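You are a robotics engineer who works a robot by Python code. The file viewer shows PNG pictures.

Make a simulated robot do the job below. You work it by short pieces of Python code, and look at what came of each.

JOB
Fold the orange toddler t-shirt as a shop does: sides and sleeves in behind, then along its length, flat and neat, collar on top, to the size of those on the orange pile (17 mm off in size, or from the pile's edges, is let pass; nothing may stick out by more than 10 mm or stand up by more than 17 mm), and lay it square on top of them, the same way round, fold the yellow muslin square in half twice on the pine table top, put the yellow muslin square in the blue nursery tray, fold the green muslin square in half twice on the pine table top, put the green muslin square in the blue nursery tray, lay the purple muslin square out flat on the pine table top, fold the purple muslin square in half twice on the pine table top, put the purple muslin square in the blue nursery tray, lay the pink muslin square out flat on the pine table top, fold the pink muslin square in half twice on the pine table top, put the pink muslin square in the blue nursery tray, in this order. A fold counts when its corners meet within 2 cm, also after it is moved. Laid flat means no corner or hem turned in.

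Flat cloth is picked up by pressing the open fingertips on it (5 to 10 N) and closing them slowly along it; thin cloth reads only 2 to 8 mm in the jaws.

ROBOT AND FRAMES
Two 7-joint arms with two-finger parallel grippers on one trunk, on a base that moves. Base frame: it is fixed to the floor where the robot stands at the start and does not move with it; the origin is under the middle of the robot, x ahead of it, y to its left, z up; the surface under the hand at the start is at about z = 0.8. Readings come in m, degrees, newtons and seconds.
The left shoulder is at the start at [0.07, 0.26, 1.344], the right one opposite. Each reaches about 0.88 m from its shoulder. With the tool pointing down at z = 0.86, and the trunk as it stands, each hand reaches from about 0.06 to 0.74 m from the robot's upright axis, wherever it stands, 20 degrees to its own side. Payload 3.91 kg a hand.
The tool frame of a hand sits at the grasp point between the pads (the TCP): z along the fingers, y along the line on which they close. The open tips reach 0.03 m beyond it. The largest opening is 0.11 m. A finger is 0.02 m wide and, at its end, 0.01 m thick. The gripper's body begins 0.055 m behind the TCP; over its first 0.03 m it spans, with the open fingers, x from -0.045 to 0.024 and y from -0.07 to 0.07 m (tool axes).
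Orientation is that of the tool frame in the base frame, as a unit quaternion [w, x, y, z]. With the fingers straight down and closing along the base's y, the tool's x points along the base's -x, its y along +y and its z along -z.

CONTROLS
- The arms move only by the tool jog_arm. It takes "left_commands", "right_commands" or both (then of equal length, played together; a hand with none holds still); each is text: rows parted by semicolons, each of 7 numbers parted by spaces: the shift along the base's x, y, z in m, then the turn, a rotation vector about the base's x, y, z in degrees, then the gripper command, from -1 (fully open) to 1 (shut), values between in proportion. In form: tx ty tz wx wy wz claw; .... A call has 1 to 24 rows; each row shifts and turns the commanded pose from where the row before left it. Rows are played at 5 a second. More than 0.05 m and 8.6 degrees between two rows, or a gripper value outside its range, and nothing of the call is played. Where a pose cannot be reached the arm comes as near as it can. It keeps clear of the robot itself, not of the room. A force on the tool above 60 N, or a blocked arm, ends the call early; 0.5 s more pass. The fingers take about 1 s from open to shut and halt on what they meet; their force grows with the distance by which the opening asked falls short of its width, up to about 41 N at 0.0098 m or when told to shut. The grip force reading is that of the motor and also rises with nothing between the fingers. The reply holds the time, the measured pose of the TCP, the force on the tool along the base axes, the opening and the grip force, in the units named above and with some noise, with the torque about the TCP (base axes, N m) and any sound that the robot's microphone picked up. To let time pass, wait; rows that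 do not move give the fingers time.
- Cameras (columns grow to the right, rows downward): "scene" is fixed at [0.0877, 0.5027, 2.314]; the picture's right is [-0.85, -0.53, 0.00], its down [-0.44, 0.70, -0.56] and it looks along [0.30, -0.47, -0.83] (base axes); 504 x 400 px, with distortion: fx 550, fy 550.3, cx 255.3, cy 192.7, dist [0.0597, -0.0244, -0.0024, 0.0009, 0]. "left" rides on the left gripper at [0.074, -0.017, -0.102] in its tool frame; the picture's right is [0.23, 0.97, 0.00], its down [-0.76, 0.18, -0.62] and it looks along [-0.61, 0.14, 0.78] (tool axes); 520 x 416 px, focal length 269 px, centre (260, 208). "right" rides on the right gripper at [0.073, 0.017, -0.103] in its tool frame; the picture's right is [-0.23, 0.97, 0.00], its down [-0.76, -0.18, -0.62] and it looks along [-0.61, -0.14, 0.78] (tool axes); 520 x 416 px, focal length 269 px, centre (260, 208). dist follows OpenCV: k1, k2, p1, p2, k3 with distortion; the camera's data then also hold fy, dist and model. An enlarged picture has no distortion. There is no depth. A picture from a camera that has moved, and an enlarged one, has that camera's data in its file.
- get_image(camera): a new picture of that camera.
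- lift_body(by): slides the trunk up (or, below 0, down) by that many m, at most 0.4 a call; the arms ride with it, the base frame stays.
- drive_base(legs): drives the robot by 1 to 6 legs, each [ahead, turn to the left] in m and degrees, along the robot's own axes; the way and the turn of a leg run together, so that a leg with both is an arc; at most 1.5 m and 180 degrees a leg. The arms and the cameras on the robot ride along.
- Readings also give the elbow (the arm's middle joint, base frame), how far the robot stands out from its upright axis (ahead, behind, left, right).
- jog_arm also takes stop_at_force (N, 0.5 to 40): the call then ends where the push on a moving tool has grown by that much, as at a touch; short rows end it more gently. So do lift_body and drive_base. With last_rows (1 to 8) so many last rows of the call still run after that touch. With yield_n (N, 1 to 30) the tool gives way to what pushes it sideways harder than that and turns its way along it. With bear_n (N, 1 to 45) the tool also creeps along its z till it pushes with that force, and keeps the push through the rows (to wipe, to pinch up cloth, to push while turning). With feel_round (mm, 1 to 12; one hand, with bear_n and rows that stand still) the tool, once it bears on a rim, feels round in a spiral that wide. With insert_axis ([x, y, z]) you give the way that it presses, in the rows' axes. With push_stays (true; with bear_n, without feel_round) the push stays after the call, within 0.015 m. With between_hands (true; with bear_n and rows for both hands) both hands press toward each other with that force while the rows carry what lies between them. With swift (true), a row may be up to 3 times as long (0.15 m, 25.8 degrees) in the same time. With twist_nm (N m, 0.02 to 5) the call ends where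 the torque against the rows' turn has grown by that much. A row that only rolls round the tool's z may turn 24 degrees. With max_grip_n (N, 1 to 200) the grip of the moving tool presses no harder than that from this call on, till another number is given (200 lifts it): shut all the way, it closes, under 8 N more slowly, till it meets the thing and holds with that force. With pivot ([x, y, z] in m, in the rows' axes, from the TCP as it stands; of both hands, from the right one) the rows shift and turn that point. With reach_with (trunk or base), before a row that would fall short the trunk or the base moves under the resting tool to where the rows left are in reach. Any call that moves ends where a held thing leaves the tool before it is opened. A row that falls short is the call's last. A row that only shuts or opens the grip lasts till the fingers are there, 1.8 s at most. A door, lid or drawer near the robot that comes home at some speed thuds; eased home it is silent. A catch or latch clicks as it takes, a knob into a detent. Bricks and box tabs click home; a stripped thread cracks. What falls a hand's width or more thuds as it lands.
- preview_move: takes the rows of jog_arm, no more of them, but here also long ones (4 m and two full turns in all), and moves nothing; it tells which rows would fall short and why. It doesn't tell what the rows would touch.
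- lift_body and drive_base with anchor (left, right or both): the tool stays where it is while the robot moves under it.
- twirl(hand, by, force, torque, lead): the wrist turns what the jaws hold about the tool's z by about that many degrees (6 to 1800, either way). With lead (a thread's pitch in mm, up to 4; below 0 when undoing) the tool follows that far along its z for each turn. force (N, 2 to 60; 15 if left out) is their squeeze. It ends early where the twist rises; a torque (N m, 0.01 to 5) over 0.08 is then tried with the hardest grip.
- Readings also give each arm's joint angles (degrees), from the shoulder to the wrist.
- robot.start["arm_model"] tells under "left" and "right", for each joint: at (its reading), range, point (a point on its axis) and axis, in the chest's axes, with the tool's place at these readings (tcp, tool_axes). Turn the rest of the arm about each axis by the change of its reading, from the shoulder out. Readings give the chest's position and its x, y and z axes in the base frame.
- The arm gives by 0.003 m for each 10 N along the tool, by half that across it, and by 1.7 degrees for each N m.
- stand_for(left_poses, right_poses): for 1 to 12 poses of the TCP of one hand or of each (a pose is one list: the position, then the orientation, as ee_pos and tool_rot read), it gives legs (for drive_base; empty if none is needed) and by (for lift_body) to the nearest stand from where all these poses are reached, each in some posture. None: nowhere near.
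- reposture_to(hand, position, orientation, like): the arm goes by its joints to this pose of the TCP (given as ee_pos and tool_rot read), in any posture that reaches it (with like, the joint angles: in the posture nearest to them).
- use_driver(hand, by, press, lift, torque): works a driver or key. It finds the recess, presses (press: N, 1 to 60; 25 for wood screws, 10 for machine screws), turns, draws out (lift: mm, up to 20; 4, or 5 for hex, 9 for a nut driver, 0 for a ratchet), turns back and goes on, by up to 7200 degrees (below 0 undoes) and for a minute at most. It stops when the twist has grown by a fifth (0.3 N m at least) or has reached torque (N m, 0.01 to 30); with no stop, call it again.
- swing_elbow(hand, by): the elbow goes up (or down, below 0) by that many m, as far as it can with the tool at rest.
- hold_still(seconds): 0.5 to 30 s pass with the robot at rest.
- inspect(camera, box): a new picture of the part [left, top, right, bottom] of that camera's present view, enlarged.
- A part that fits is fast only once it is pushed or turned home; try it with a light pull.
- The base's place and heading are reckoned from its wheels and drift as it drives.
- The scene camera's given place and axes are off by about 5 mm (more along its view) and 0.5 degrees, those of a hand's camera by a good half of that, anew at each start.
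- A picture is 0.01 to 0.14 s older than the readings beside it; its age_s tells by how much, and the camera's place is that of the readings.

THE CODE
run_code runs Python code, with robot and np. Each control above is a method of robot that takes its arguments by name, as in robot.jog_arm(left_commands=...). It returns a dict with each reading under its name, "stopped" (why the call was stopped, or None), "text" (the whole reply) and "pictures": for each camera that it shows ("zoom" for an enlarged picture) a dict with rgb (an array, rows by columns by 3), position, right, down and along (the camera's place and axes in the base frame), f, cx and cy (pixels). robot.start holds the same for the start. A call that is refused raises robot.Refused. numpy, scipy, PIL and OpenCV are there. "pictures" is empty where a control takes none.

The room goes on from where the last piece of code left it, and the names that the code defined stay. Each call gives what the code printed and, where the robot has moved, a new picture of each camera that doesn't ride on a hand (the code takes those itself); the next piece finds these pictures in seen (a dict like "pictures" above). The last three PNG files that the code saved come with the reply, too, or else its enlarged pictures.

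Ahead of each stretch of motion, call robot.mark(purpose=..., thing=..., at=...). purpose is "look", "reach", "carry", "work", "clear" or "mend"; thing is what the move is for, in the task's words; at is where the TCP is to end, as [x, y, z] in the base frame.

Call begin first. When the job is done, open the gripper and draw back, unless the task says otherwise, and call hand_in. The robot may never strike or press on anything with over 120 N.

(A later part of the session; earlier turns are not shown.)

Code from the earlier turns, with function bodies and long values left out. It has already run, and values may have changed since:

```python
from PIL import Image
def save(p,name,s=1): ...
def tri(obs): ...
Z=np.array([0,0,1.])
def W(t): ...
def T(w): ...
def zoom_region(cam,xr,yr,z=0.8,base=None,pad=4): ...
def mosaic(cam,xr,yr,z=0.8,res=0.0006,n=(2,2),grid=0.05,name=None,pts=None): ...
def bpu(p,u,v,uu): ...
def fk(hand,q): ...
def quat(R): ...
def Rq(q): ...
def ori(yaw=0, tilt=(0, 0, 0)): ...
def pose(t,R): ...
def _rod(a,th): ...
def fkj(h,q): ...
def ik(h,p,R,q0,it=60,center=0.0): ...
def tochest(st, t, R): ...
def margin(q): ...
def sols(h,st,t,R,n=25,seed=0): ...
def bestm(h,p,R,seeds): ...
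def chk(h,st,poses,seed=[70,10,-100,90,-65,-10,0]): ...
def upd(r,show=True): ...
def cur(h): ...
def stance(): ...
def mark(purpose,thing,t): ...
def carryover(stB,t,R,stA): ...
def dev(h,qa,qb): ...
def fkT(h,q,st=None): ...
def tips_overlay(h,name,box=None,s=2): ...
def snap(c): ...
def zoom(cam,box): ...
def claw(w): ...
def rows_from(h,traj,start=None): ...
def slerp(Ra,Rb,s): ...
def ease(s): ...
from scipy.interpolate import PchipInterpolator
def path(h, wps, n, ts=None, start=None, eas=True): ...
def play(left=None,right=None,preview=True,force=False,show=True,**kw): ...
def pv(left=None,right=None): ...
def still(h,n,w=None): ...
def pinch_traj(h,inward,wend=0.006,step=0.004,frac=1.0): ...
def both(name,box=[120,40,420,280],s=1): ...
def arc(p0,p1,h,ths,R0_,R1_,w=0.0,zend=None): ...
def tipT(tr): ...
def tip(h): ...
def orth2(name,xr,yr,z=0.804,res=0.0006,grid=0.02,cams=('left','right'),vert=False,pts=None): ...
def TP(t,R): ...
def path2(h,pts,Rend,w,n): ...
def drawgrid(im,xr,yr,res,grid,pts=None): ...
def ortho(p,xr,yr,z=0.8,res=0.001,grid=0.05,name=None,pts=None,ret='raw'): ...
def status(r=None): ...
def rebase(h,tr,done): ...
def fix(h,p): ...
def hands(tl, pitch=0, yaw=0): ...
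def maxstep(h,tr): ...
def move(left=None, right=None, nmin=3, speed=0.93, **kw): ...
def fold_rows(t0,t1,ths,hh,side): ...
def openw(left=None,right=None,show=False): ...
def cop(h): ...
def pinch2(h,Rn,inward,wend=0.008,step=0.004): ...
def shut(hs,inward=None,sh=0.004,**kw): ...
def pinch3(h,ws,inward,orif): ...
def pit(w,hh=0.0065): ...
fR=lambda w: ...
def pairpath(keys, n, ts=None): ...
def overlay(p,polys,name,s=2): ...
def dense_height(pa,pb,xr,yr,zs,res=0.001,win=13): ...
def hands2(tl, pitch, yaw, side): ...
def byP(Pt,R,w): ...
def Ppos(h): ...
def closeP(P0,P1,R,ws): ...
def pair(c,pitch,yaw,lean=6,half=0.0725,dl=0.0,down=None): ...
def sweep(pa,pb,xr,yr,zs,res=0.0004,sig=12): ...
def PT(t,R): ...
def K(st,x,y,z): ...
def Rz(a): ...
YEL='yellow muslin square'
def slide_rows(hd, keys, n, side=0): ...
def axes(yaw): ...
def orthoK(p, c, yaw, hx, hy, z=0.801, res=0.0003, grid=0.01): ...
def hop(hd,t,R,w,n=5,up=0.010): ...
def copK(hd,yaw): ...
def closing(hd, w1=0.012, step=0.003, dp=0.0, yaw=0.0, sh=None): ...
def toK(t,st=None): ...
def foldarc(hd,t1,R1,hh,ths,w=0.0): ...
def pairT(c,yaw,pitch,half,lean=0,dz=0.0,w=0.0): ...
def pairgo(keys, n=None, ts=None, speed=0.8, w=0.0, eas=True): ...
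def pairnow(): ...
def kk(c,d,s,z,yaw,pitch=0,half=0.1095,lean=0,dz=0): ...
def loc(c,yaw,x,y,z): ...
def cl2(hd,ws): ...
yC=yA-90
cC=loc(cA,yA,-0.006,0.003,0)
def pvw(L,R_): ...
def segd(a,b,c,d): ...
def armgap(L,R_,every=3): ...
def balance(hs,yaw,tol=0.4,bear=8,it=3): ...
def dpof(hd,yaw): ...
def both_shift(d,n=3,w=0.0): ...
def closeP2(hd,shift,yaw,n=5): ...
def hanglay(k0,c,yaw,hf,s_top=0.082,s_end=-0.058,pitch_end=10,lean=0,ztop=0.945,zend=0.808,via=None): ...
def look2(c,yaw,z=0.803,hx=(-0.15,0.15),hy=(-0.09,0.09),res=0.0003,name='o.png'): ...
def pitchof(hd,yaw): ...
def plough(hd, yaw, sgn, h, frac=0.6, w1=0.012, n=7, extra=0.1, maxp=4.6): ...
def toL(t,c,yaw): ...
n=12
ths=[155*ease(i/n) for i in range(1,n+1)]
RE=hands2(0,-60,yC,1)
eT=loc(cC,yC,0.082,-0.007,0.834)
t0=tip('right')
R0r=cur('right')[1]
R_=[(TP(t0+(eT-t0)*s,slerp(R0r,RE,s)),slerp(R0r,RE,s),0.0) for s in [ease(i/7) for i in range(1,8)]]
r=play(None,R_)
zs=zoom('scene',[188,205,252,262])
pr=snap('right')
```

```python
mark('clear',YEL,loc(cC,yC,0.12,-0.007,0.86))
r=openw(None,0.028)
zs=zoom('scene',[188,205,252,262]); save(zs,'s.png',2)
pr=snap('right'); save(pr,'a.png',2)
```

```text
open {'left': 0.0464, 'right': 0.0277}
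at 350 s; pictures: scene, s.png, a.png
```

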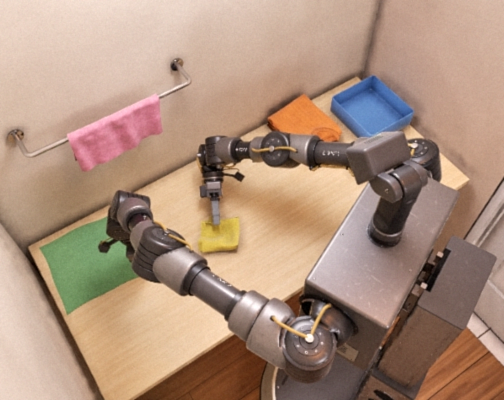

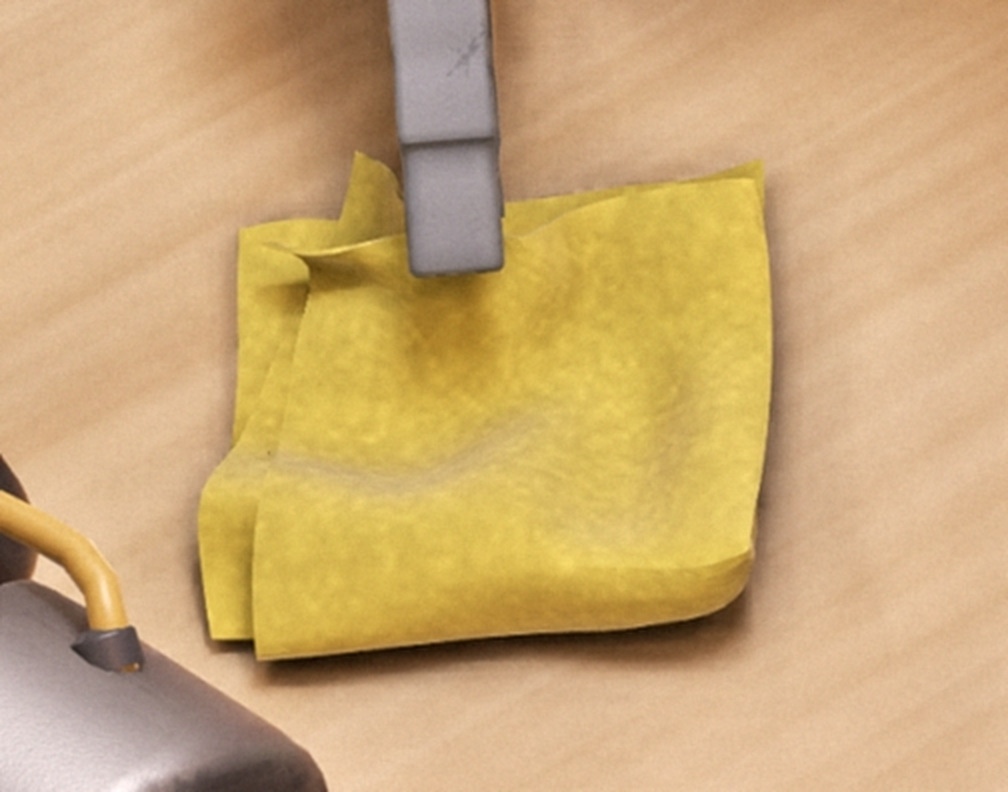

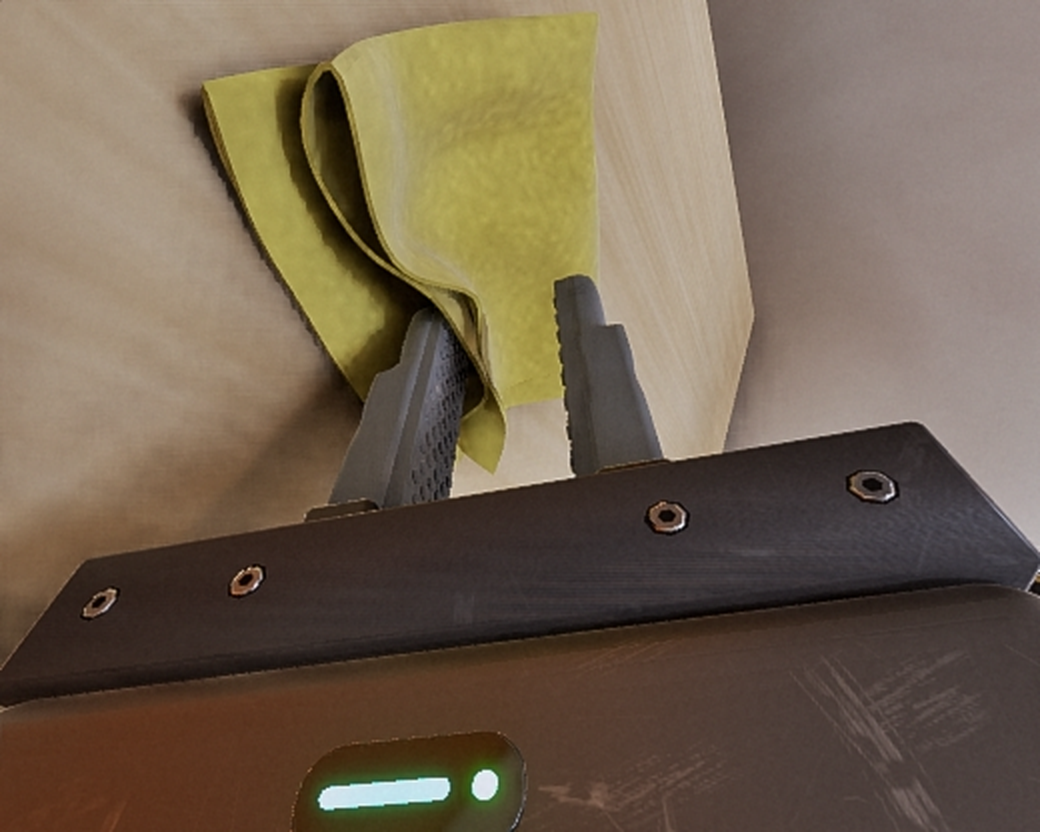

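```python
def hk(hd,c,yaw,keys,n,ts=None,lean=0):
    # keys: (x,y,z,pitch,w[,dyaw]) of the tips in the frame (c,yaw)
    side=0 if hd=='left' else 1; Kk=np.array([list(k)+[0]*(6-len(k)) for k in keys],float)
    if ts is None:
        dd=np.maximum(np.linalg.norm(np.diff(Kk[:,:3],axis=0),axis=1),np.abs(np.diff(Kk[:,[3,5]],axis=0)).max(1)*0.0035)+1e-4; ts=np.r_[0,np.cumsum(dd)/dd.sum()]
    f=PchipInterpolator(ts,Kk); out=[]
    for i in range(1,n+1):
        k=f(ease(i/n)); R=hands2(lean,k[3],yaw+k[5],side); out.append((TP(loc(c,yaw,*k[:3]),R),R,k[4]))
    return out
R_=hk('right',cC,yC,[(0.082,-0.007,0.834,-60,0.028),(0.095,0.002,0.826,-42,0.028),(0.118,0.017,0.819,-22,0.028),(0.148,0.03,0.819,-12,0.028),(0.145,0.02,0.86,-6,0.028)],13)
print(maxstep('right',R_))
r=play(None,R_)
zs=zoom('scene',[188,205,252,262]); save(zs,'s.png',2)
pr=snap('right'); save(pr,'a.png',2)
Image.fromarray(np.hstack([orthoK(p_,cC,yC,(-0.04,0.15),(-0.10,0.08),z=0.806,res=0.00028) for p_ in (pr,zs)])).save('o.png')
```

```text
0.7131924212257744
t=353.3 stance [ 0.133 -0.04  22.923  1.272]
  l p [0.662 0.339 0.889] z [-0.1  -0.18 -0.98] x [ 0.47  0.86 -0.2 ] w 0.0464 g 0.0 F [ 0.4 -0.1 -0.4] q [  89    1 -134   45  -55   41    2] elb [0.45 0.36 1.24]
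  r p [0.732 0.099 0.891] z [-0.09  0.05 -0.99] x [-0.48 -0.87 -0.  ] w 0.0277 g 0.1 F [ 0.1  0.3 -0.2] q [  84    6 -106   56  -71   10  104] elb [ 0.65 -0.12  1.22]
at 353 s; pictures: scene, s.png, a.png, o.png
```

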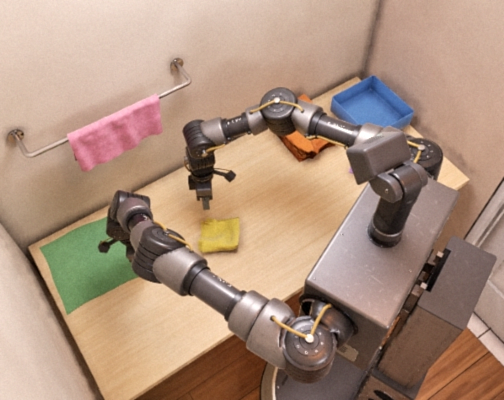

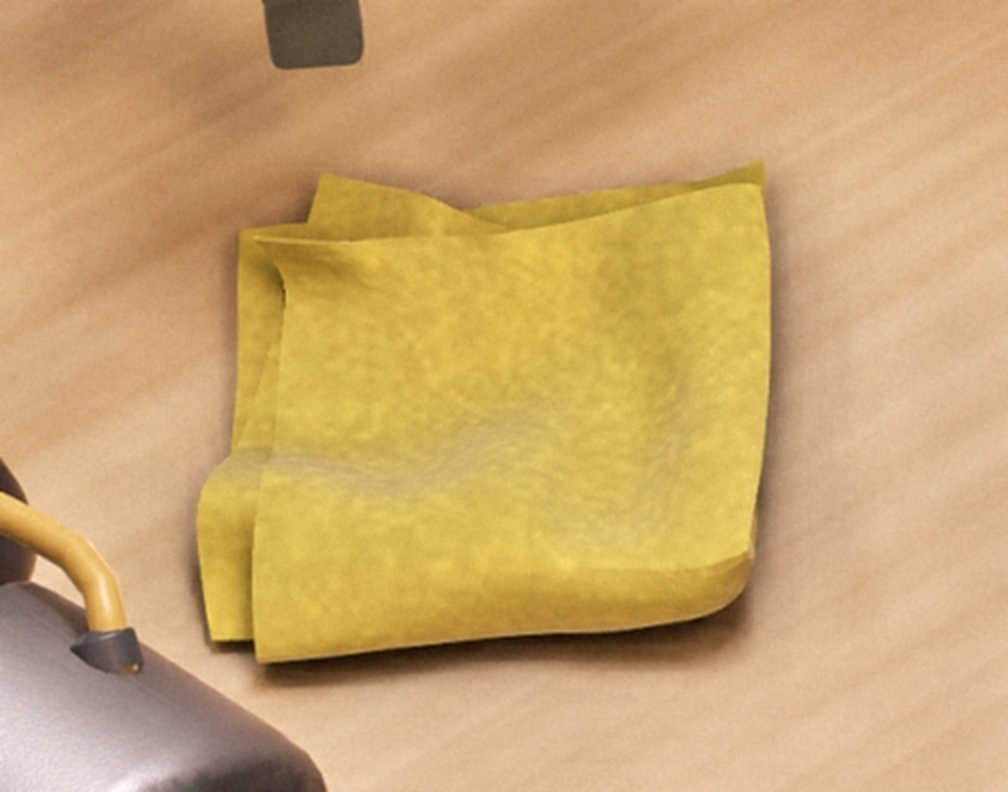

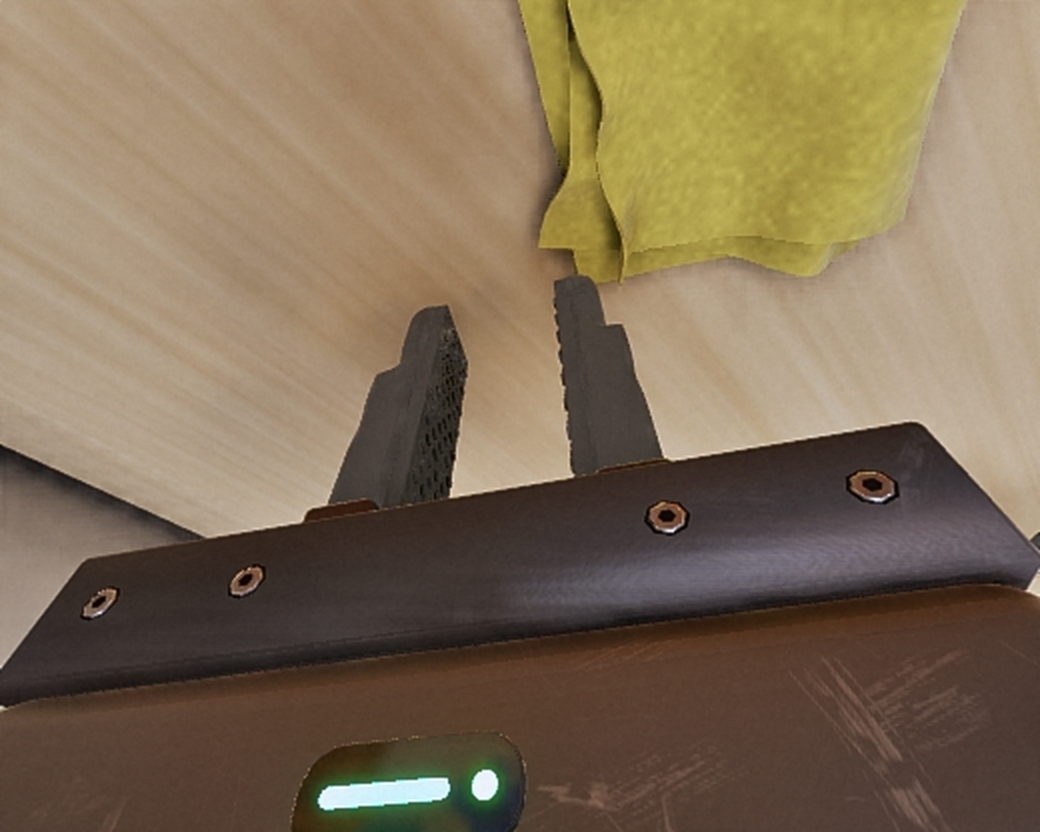

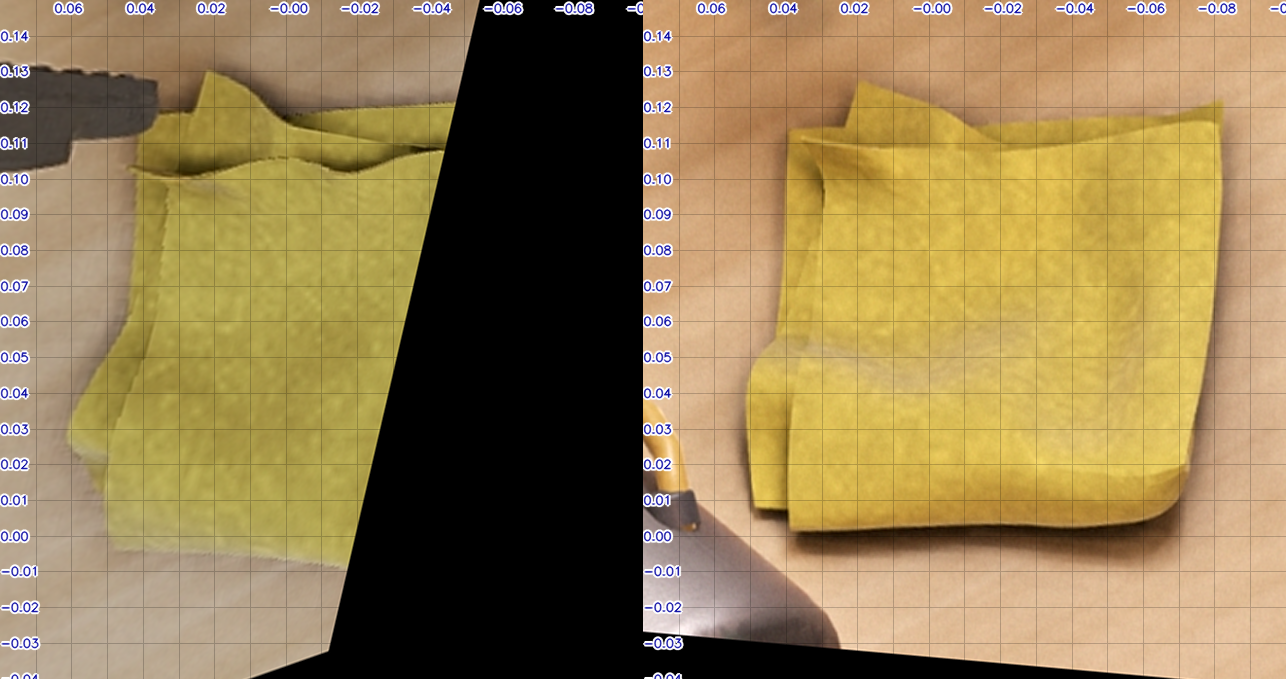

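```python
t0=toL(tip('right'),cC,yC)
R_=hk('right',cC,yC,[(*t0,-6,0.028),(0.05,-0.008,0.852,0,0.034),(0.005,-0.017,0.828,3,0.034)],9)
mark('mend',YEL,loc(cC,yC,0.005,-0.017,0.828))
r=play(None,R_)
pr=snap('right'); save(pr,'a.png',2)
zs=zoom('scene',[188,205,252,262])
Image.fromarray(np.hstack([orthoK(pr,cC,yC,(-0.04,0.15),(-0.10,0.08),z=z_,res=0.00028) for z_ in (0.803,0.812)])).save('o.png')
save(zoom('left',[235,205,335,285]),'b.png',1.6)
```

```text
t=355.6 stance [ 0.133 -0.039 22.923  1.272]
  l p [0.662 0.339 0.889] z [-0.1  -0.18 -0.98] x [ 0.47  0.86 -0.2 ] w 0.0464 g 0.0 F [ 0.5  0.1 -0.4] q [  89    1 -134   45  -55   41    2] elb [0.45 0.36 1.24]
  r p [0.587 0.138 0.858] z [ 0.04 -0.03 -1.  ] x [-0.49 -0.87  0.  ] w 0.0348 g 0.1 F [ 0.3 -0.3 -0.3] q [  82   -2 -110   81  -71   -7  136] elb [ 0.62 -0.07  1.21]
at 356 s; pictures: scene, a.png, o.png, b.png
```

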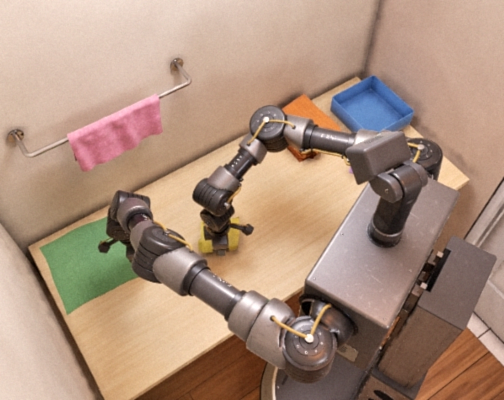

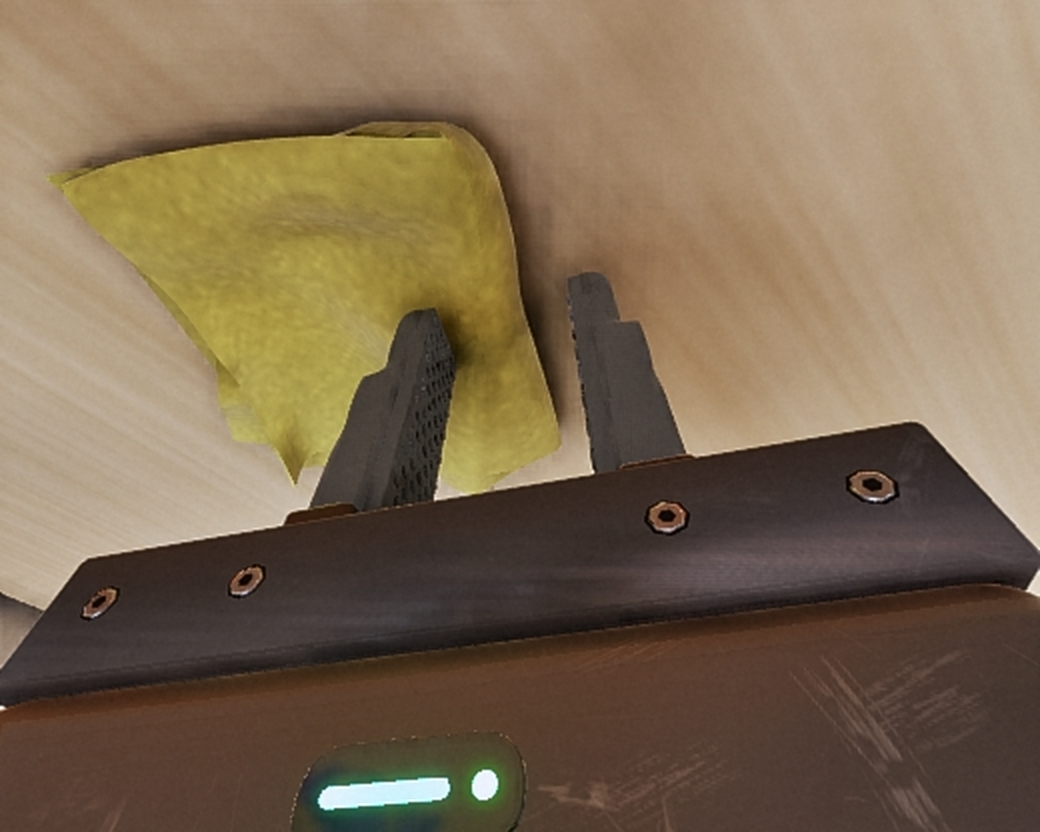

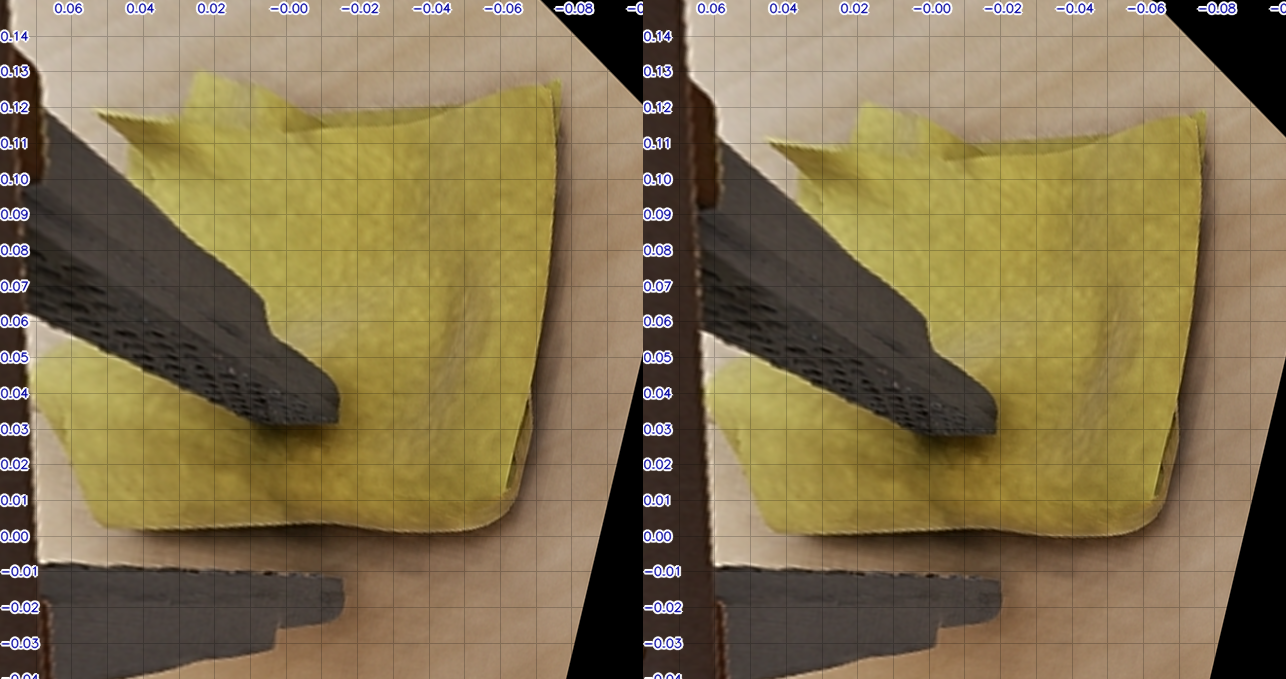

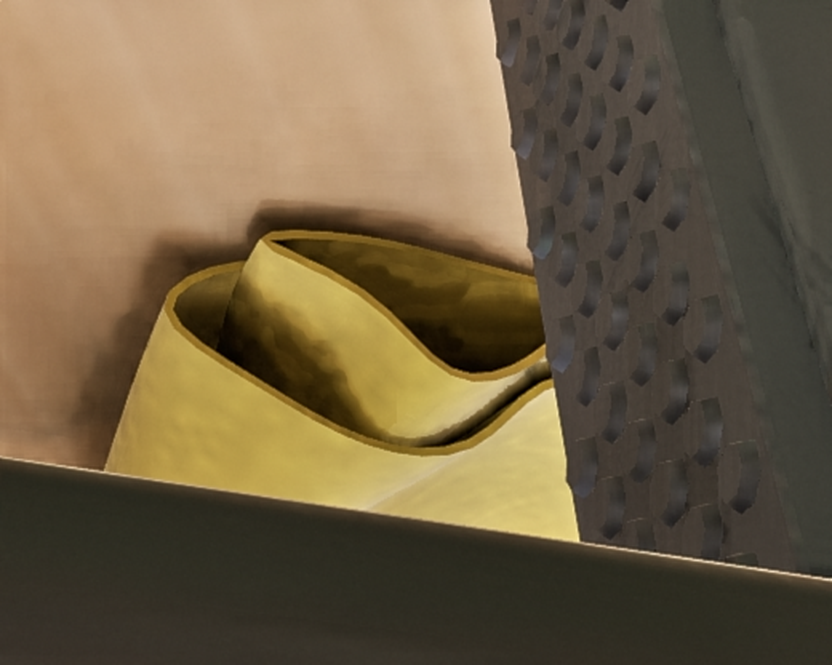

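```python
t0=toL(tip('right'),cC,yC)
R_=hk('right',cC,yC,[(*t0,3,0.0348),(0.018,-0.010,0.824,2.5,0.058),(0.019,-0.010,0.8075,2.5,0.058),(0.007,-0.010,0.807,3,0.034)],9,ts=[0,0.3,0.62,1])
r=play(None,R_,show=False)
r=play(None,still('right',4),bear_n=7); print(copK('right',yC),toL(tip('right'),cC,yC))
save(zoom('right',[140,30,400,238]),'a.png',2)
save(zoom('left',[235,205,335,285]),'b.png',1.6)
```

```text
* left_mean force : [0.52, -0.15, -0.42]
  * right_mean force : [-0.2, -0.28, 2.42]
t=358.6 stance [ 0.132 -0.04  22.923  1.272]
  l p [0.661 0.339 0.89 ] z [-0.1  -0.18 -0.98] x [ 0.47  0.86 -0.2 ] w 0.0464 g 0.1 F [ 0.4 -0.  -0.4] q [  89    1 -134   45  -55   41    2] elb [0.45 0.36 1.24]
  r p [0.593 0.141 0.833] z [ 0.05 -0.03 -1.  ] x [-0.49 -0.87 -0.  ] w 0.0340 g 0.0 F [-0.6 -0.7  7.2] q [  80   -4 -112   76  -69   -8  133] elb [ 0.62 -0.06  1.19]
[ 0.013 -0.   ] [ 0.008 -0.01   0.803]
at 359 s; pictures: scene, a.png, b.png
```

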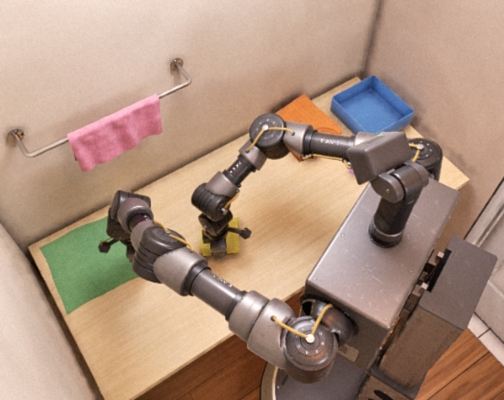

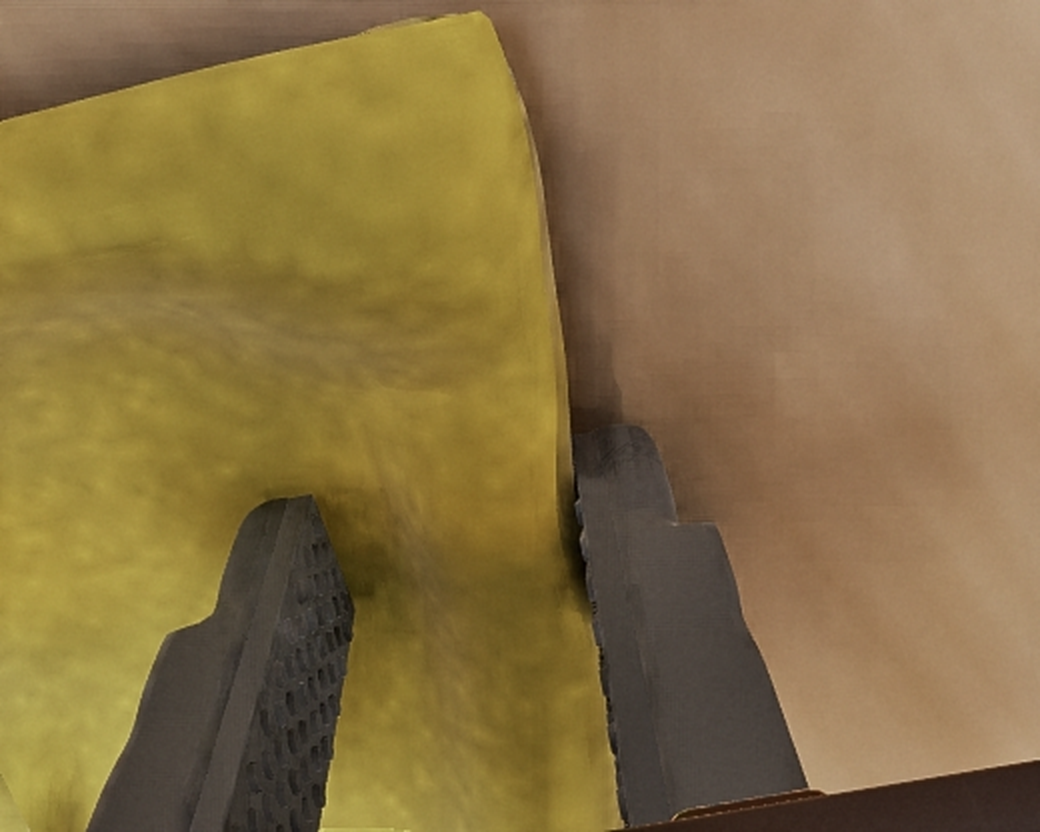

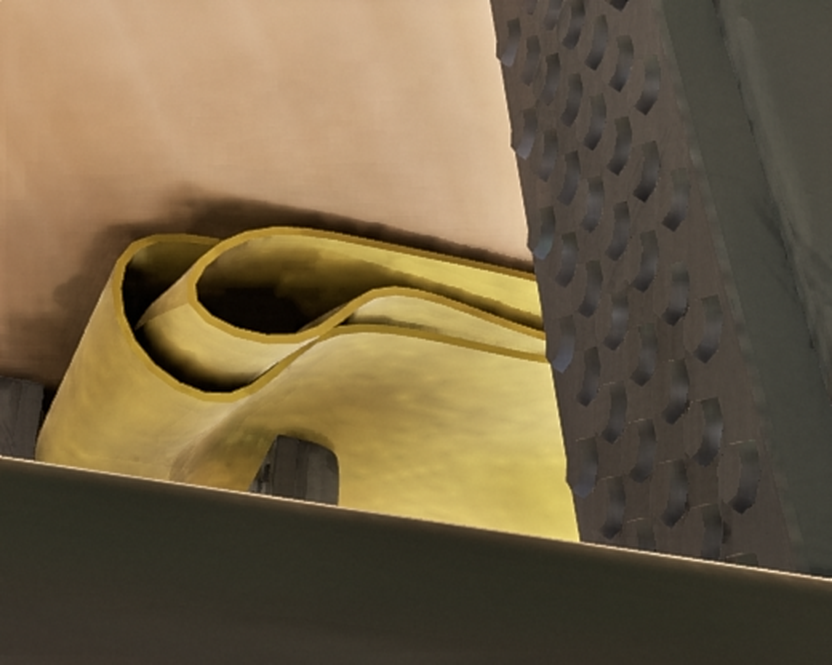

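```python
zr=zoom('right',[20,20,320,260]); save(zr,'a.png',2)
pr=snap('right')
Image.fromarray(np.hstack([orthoK(p_,cC,yC,(-0.04,0.15),(-0.10,0.08),z=0.804,res=0.00028) for p_ in (zr,pr)])).save('o.png')
zs=zoom('scene',[188,205,252,262]); save(zs,'s.png',1.6)
```

```text
at 359 s; pictures: a.png, o.png, s.png
```

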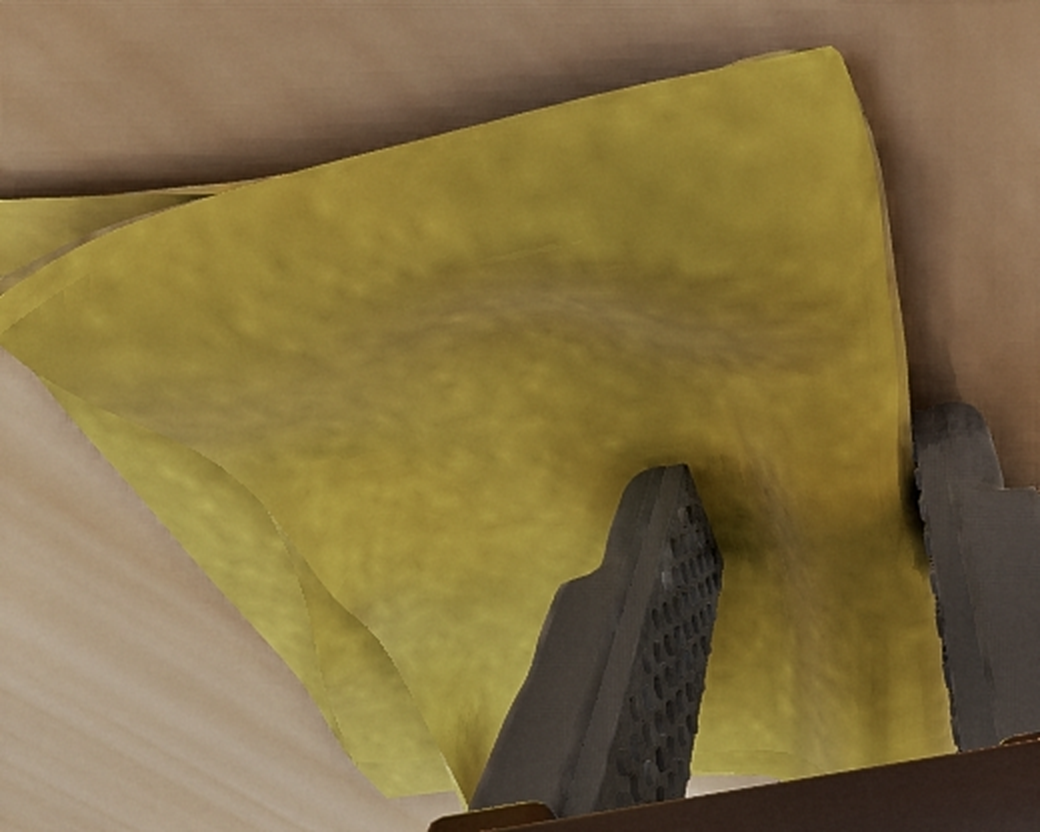

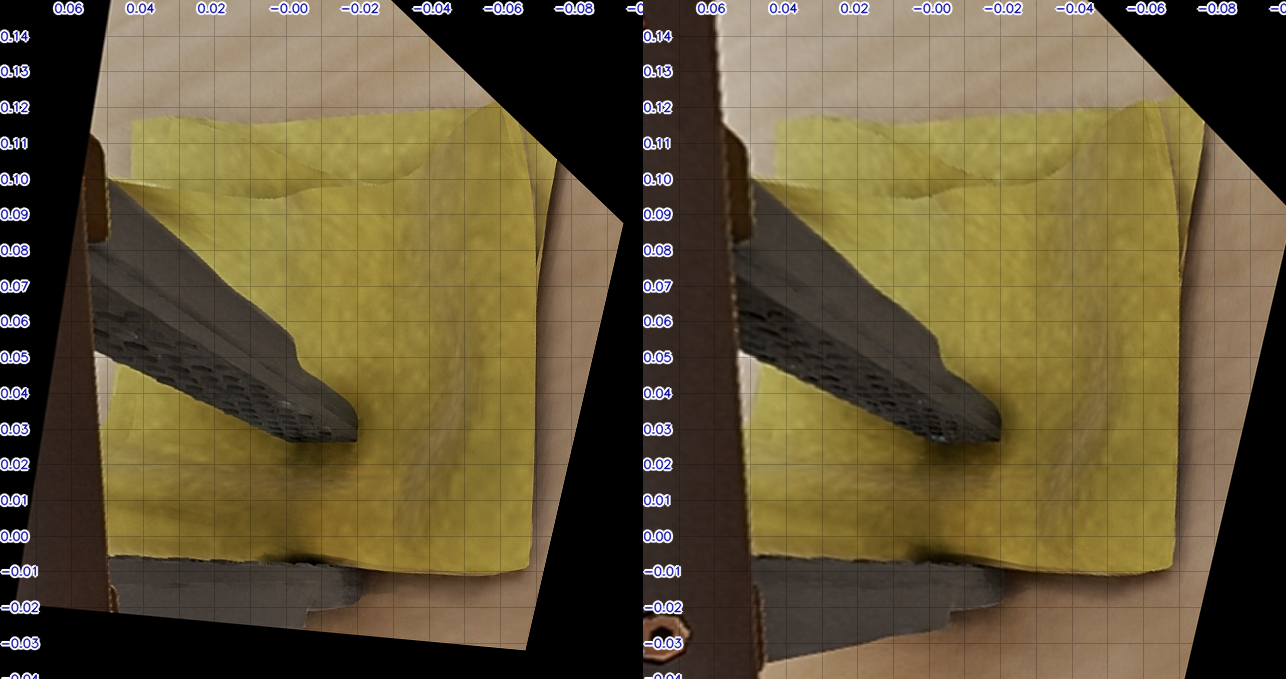

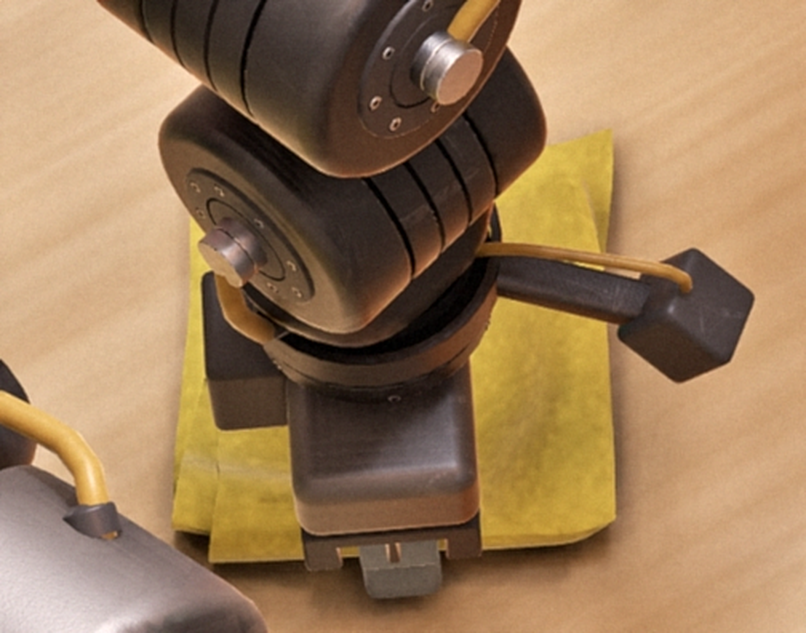

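```python
t0=toL(tip('right'),cC,yC); p,R=cur('right'); a,b=axes(yC)
R_=[(p+Z*0.0045,R,0.034),(p+Z*0.005+a*0.003,R,0.040),(p+Z*0.005+a*0.006,R,0.046),(p+Z*0.005+a*0.008,R,0.050),(p+Z*0.005+a*0.0082,R,0.050),(p+Z*0.016+a*0.008,R,0.050),(p+Z*0.026+a*0.004,R,0.044),(p+Z*0.026-a*0.001,R,0.032)]
r=play(None,R_)
zr=zoom('right',[20,20,320,260]); save(zr,'a.png',2); pr=snap('right')
Image.fromarray(np.hstack([orthoK(p_,cC,yC,(-0.04,0.15),(-0.10,0.08),z=0.805,res=0.00028) for p_ in (zr,pr)])).save('o.png')
save(zoom('left',[235,205,335,285]),'b.png',1.6); print(toL(tip('right'),cC,yC))
```

```text
t=360.7 stance [ 0.133 -0.039 22.923  1.272]
  l p [0.662 0.339 0.889] z [-0.1  -0.18 -0.98] x [ 0.47  0.86 -0.2 ] w 0.0464 g 0.0 F [ 0.4  0.1 -0.4] q [  89    1 -134   45  -55   41    2] elb [0.45 0.36 1.24]
  r p [0.593 0.141 0.856] z [ 0.05 -0.03 -1.  ] x [-0.49 -0.87  0.  ] w 0.0321 g 0.2 F [ 0.3 -0.1 -0.4] q [  82   -3 -110   79  -72   -7  134] elb [ 0.62 -0.07  1.21]
[ 0.008 -0.01   0.826]
at 361 s; pictures: scene, a.png, o.png, b.png
```

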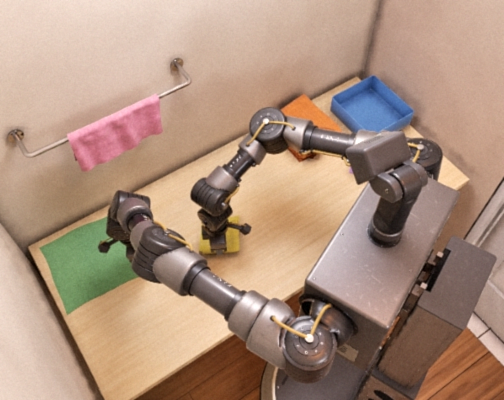

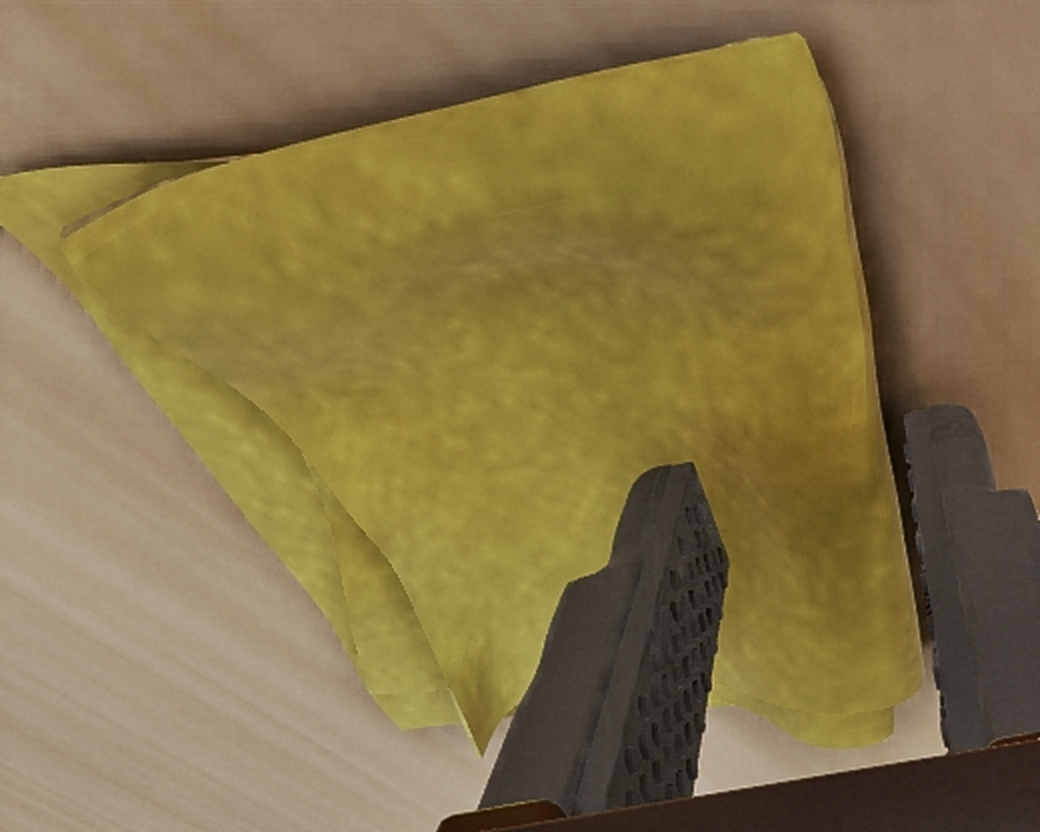

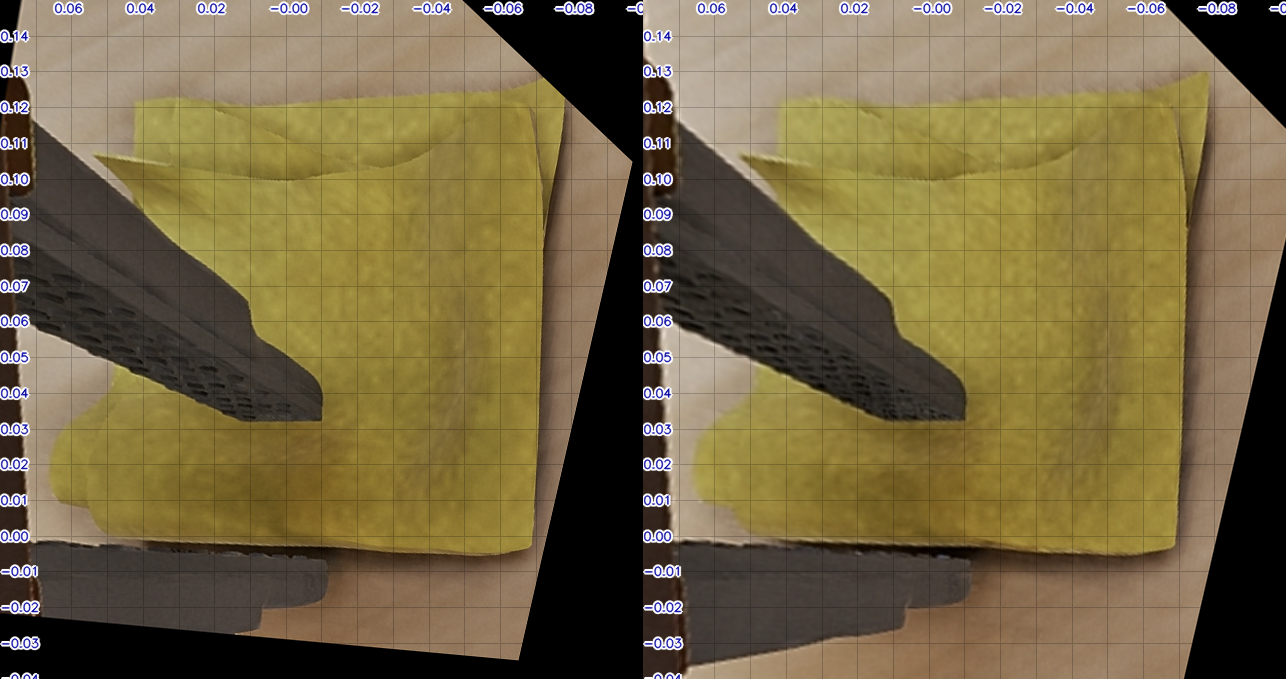

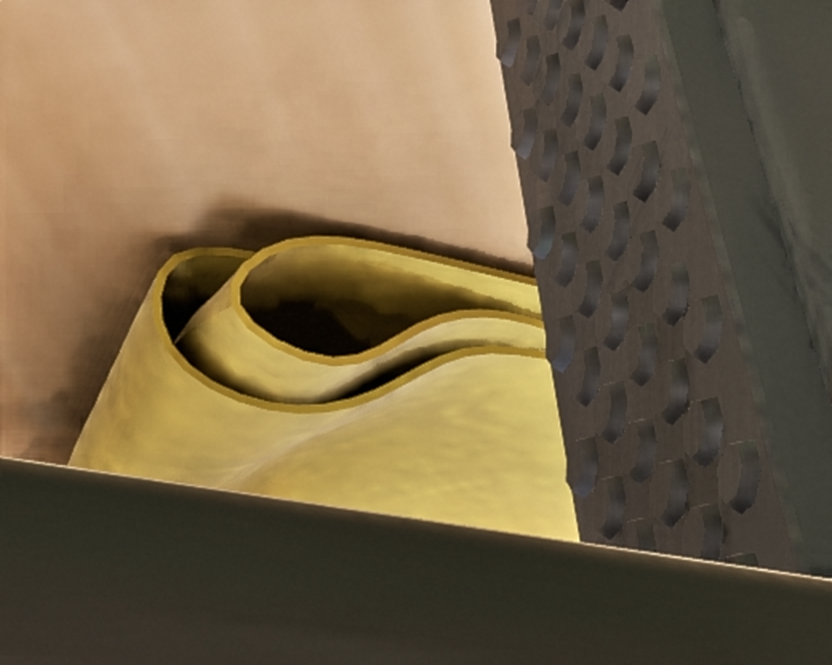

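```python
t0=toL(tip('right'),cC,yC)
R_=hk('right',cC,yC,[(*t0,3,0.032),(0.05,-0.004,0.826,-6,0.022),(0.066,0.0,0.8105,-10,0.02)],6)
mark('mend',YEL,loc(cC,yC,0.084,0.0,0.808))
r=play(None,R_,show=False)
r=play(None,still('right',3),bear_n=2.5,show=False); print(T(r['right_ft_force']),toL(tip('right'),cC,yC))
p,R=cur('right'); a,b=axes(yC)
r=play(None,[(p+a*s,R,0.02) for s in (0.004,0.009,0.014,0.018)],bear_n=2.5)
zr=zoom('right',[110,20,450,292]); save(zr,'a.png',2); pr=snap('right')
Image.fromarray(np.hstack([orthoK(p_,cC,yC,(-0.04,0.15),(-0.10,0.08),z=0.804,res=0.00028) for p_ in (zr,pr)])).save('o.png')
zs=zoom('scene',[188,205,252,262]); save(zs,'s.png',1.6); print(toL(tip('right'),cC,yC))
```

```text
[-0.02  -0.447  1.1  ] [0.066 0.    0.809]
t=364.4 stance [ 0.132 -0.04  22.928  1.272]
  l p [0.661 0.339 0.889] z [-0.1  -0.18 -0.98] x [ 0.47  0.86 -0.2 ] w 0.0464 g 0.0 F [ 0.6  0.2 -0.4] q [  89    1 -134   45  -55   41    2] elb [0.45 0.36 1.24]
  r p [0.669 0.11  0.838] z [-0.15  0.09 -0.99] x [-0.49 -0.87 -0.01] w 0.0217 g 0.1 F [-1.5  0.7  4.9] q [  79    7 -109   66  -64    7  113] elb [ 0.65 -0.12  1.19]
[ 0.082 -0.     0.808]
at 364 s; pictures: scene, a.png, o.png, s.png
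```

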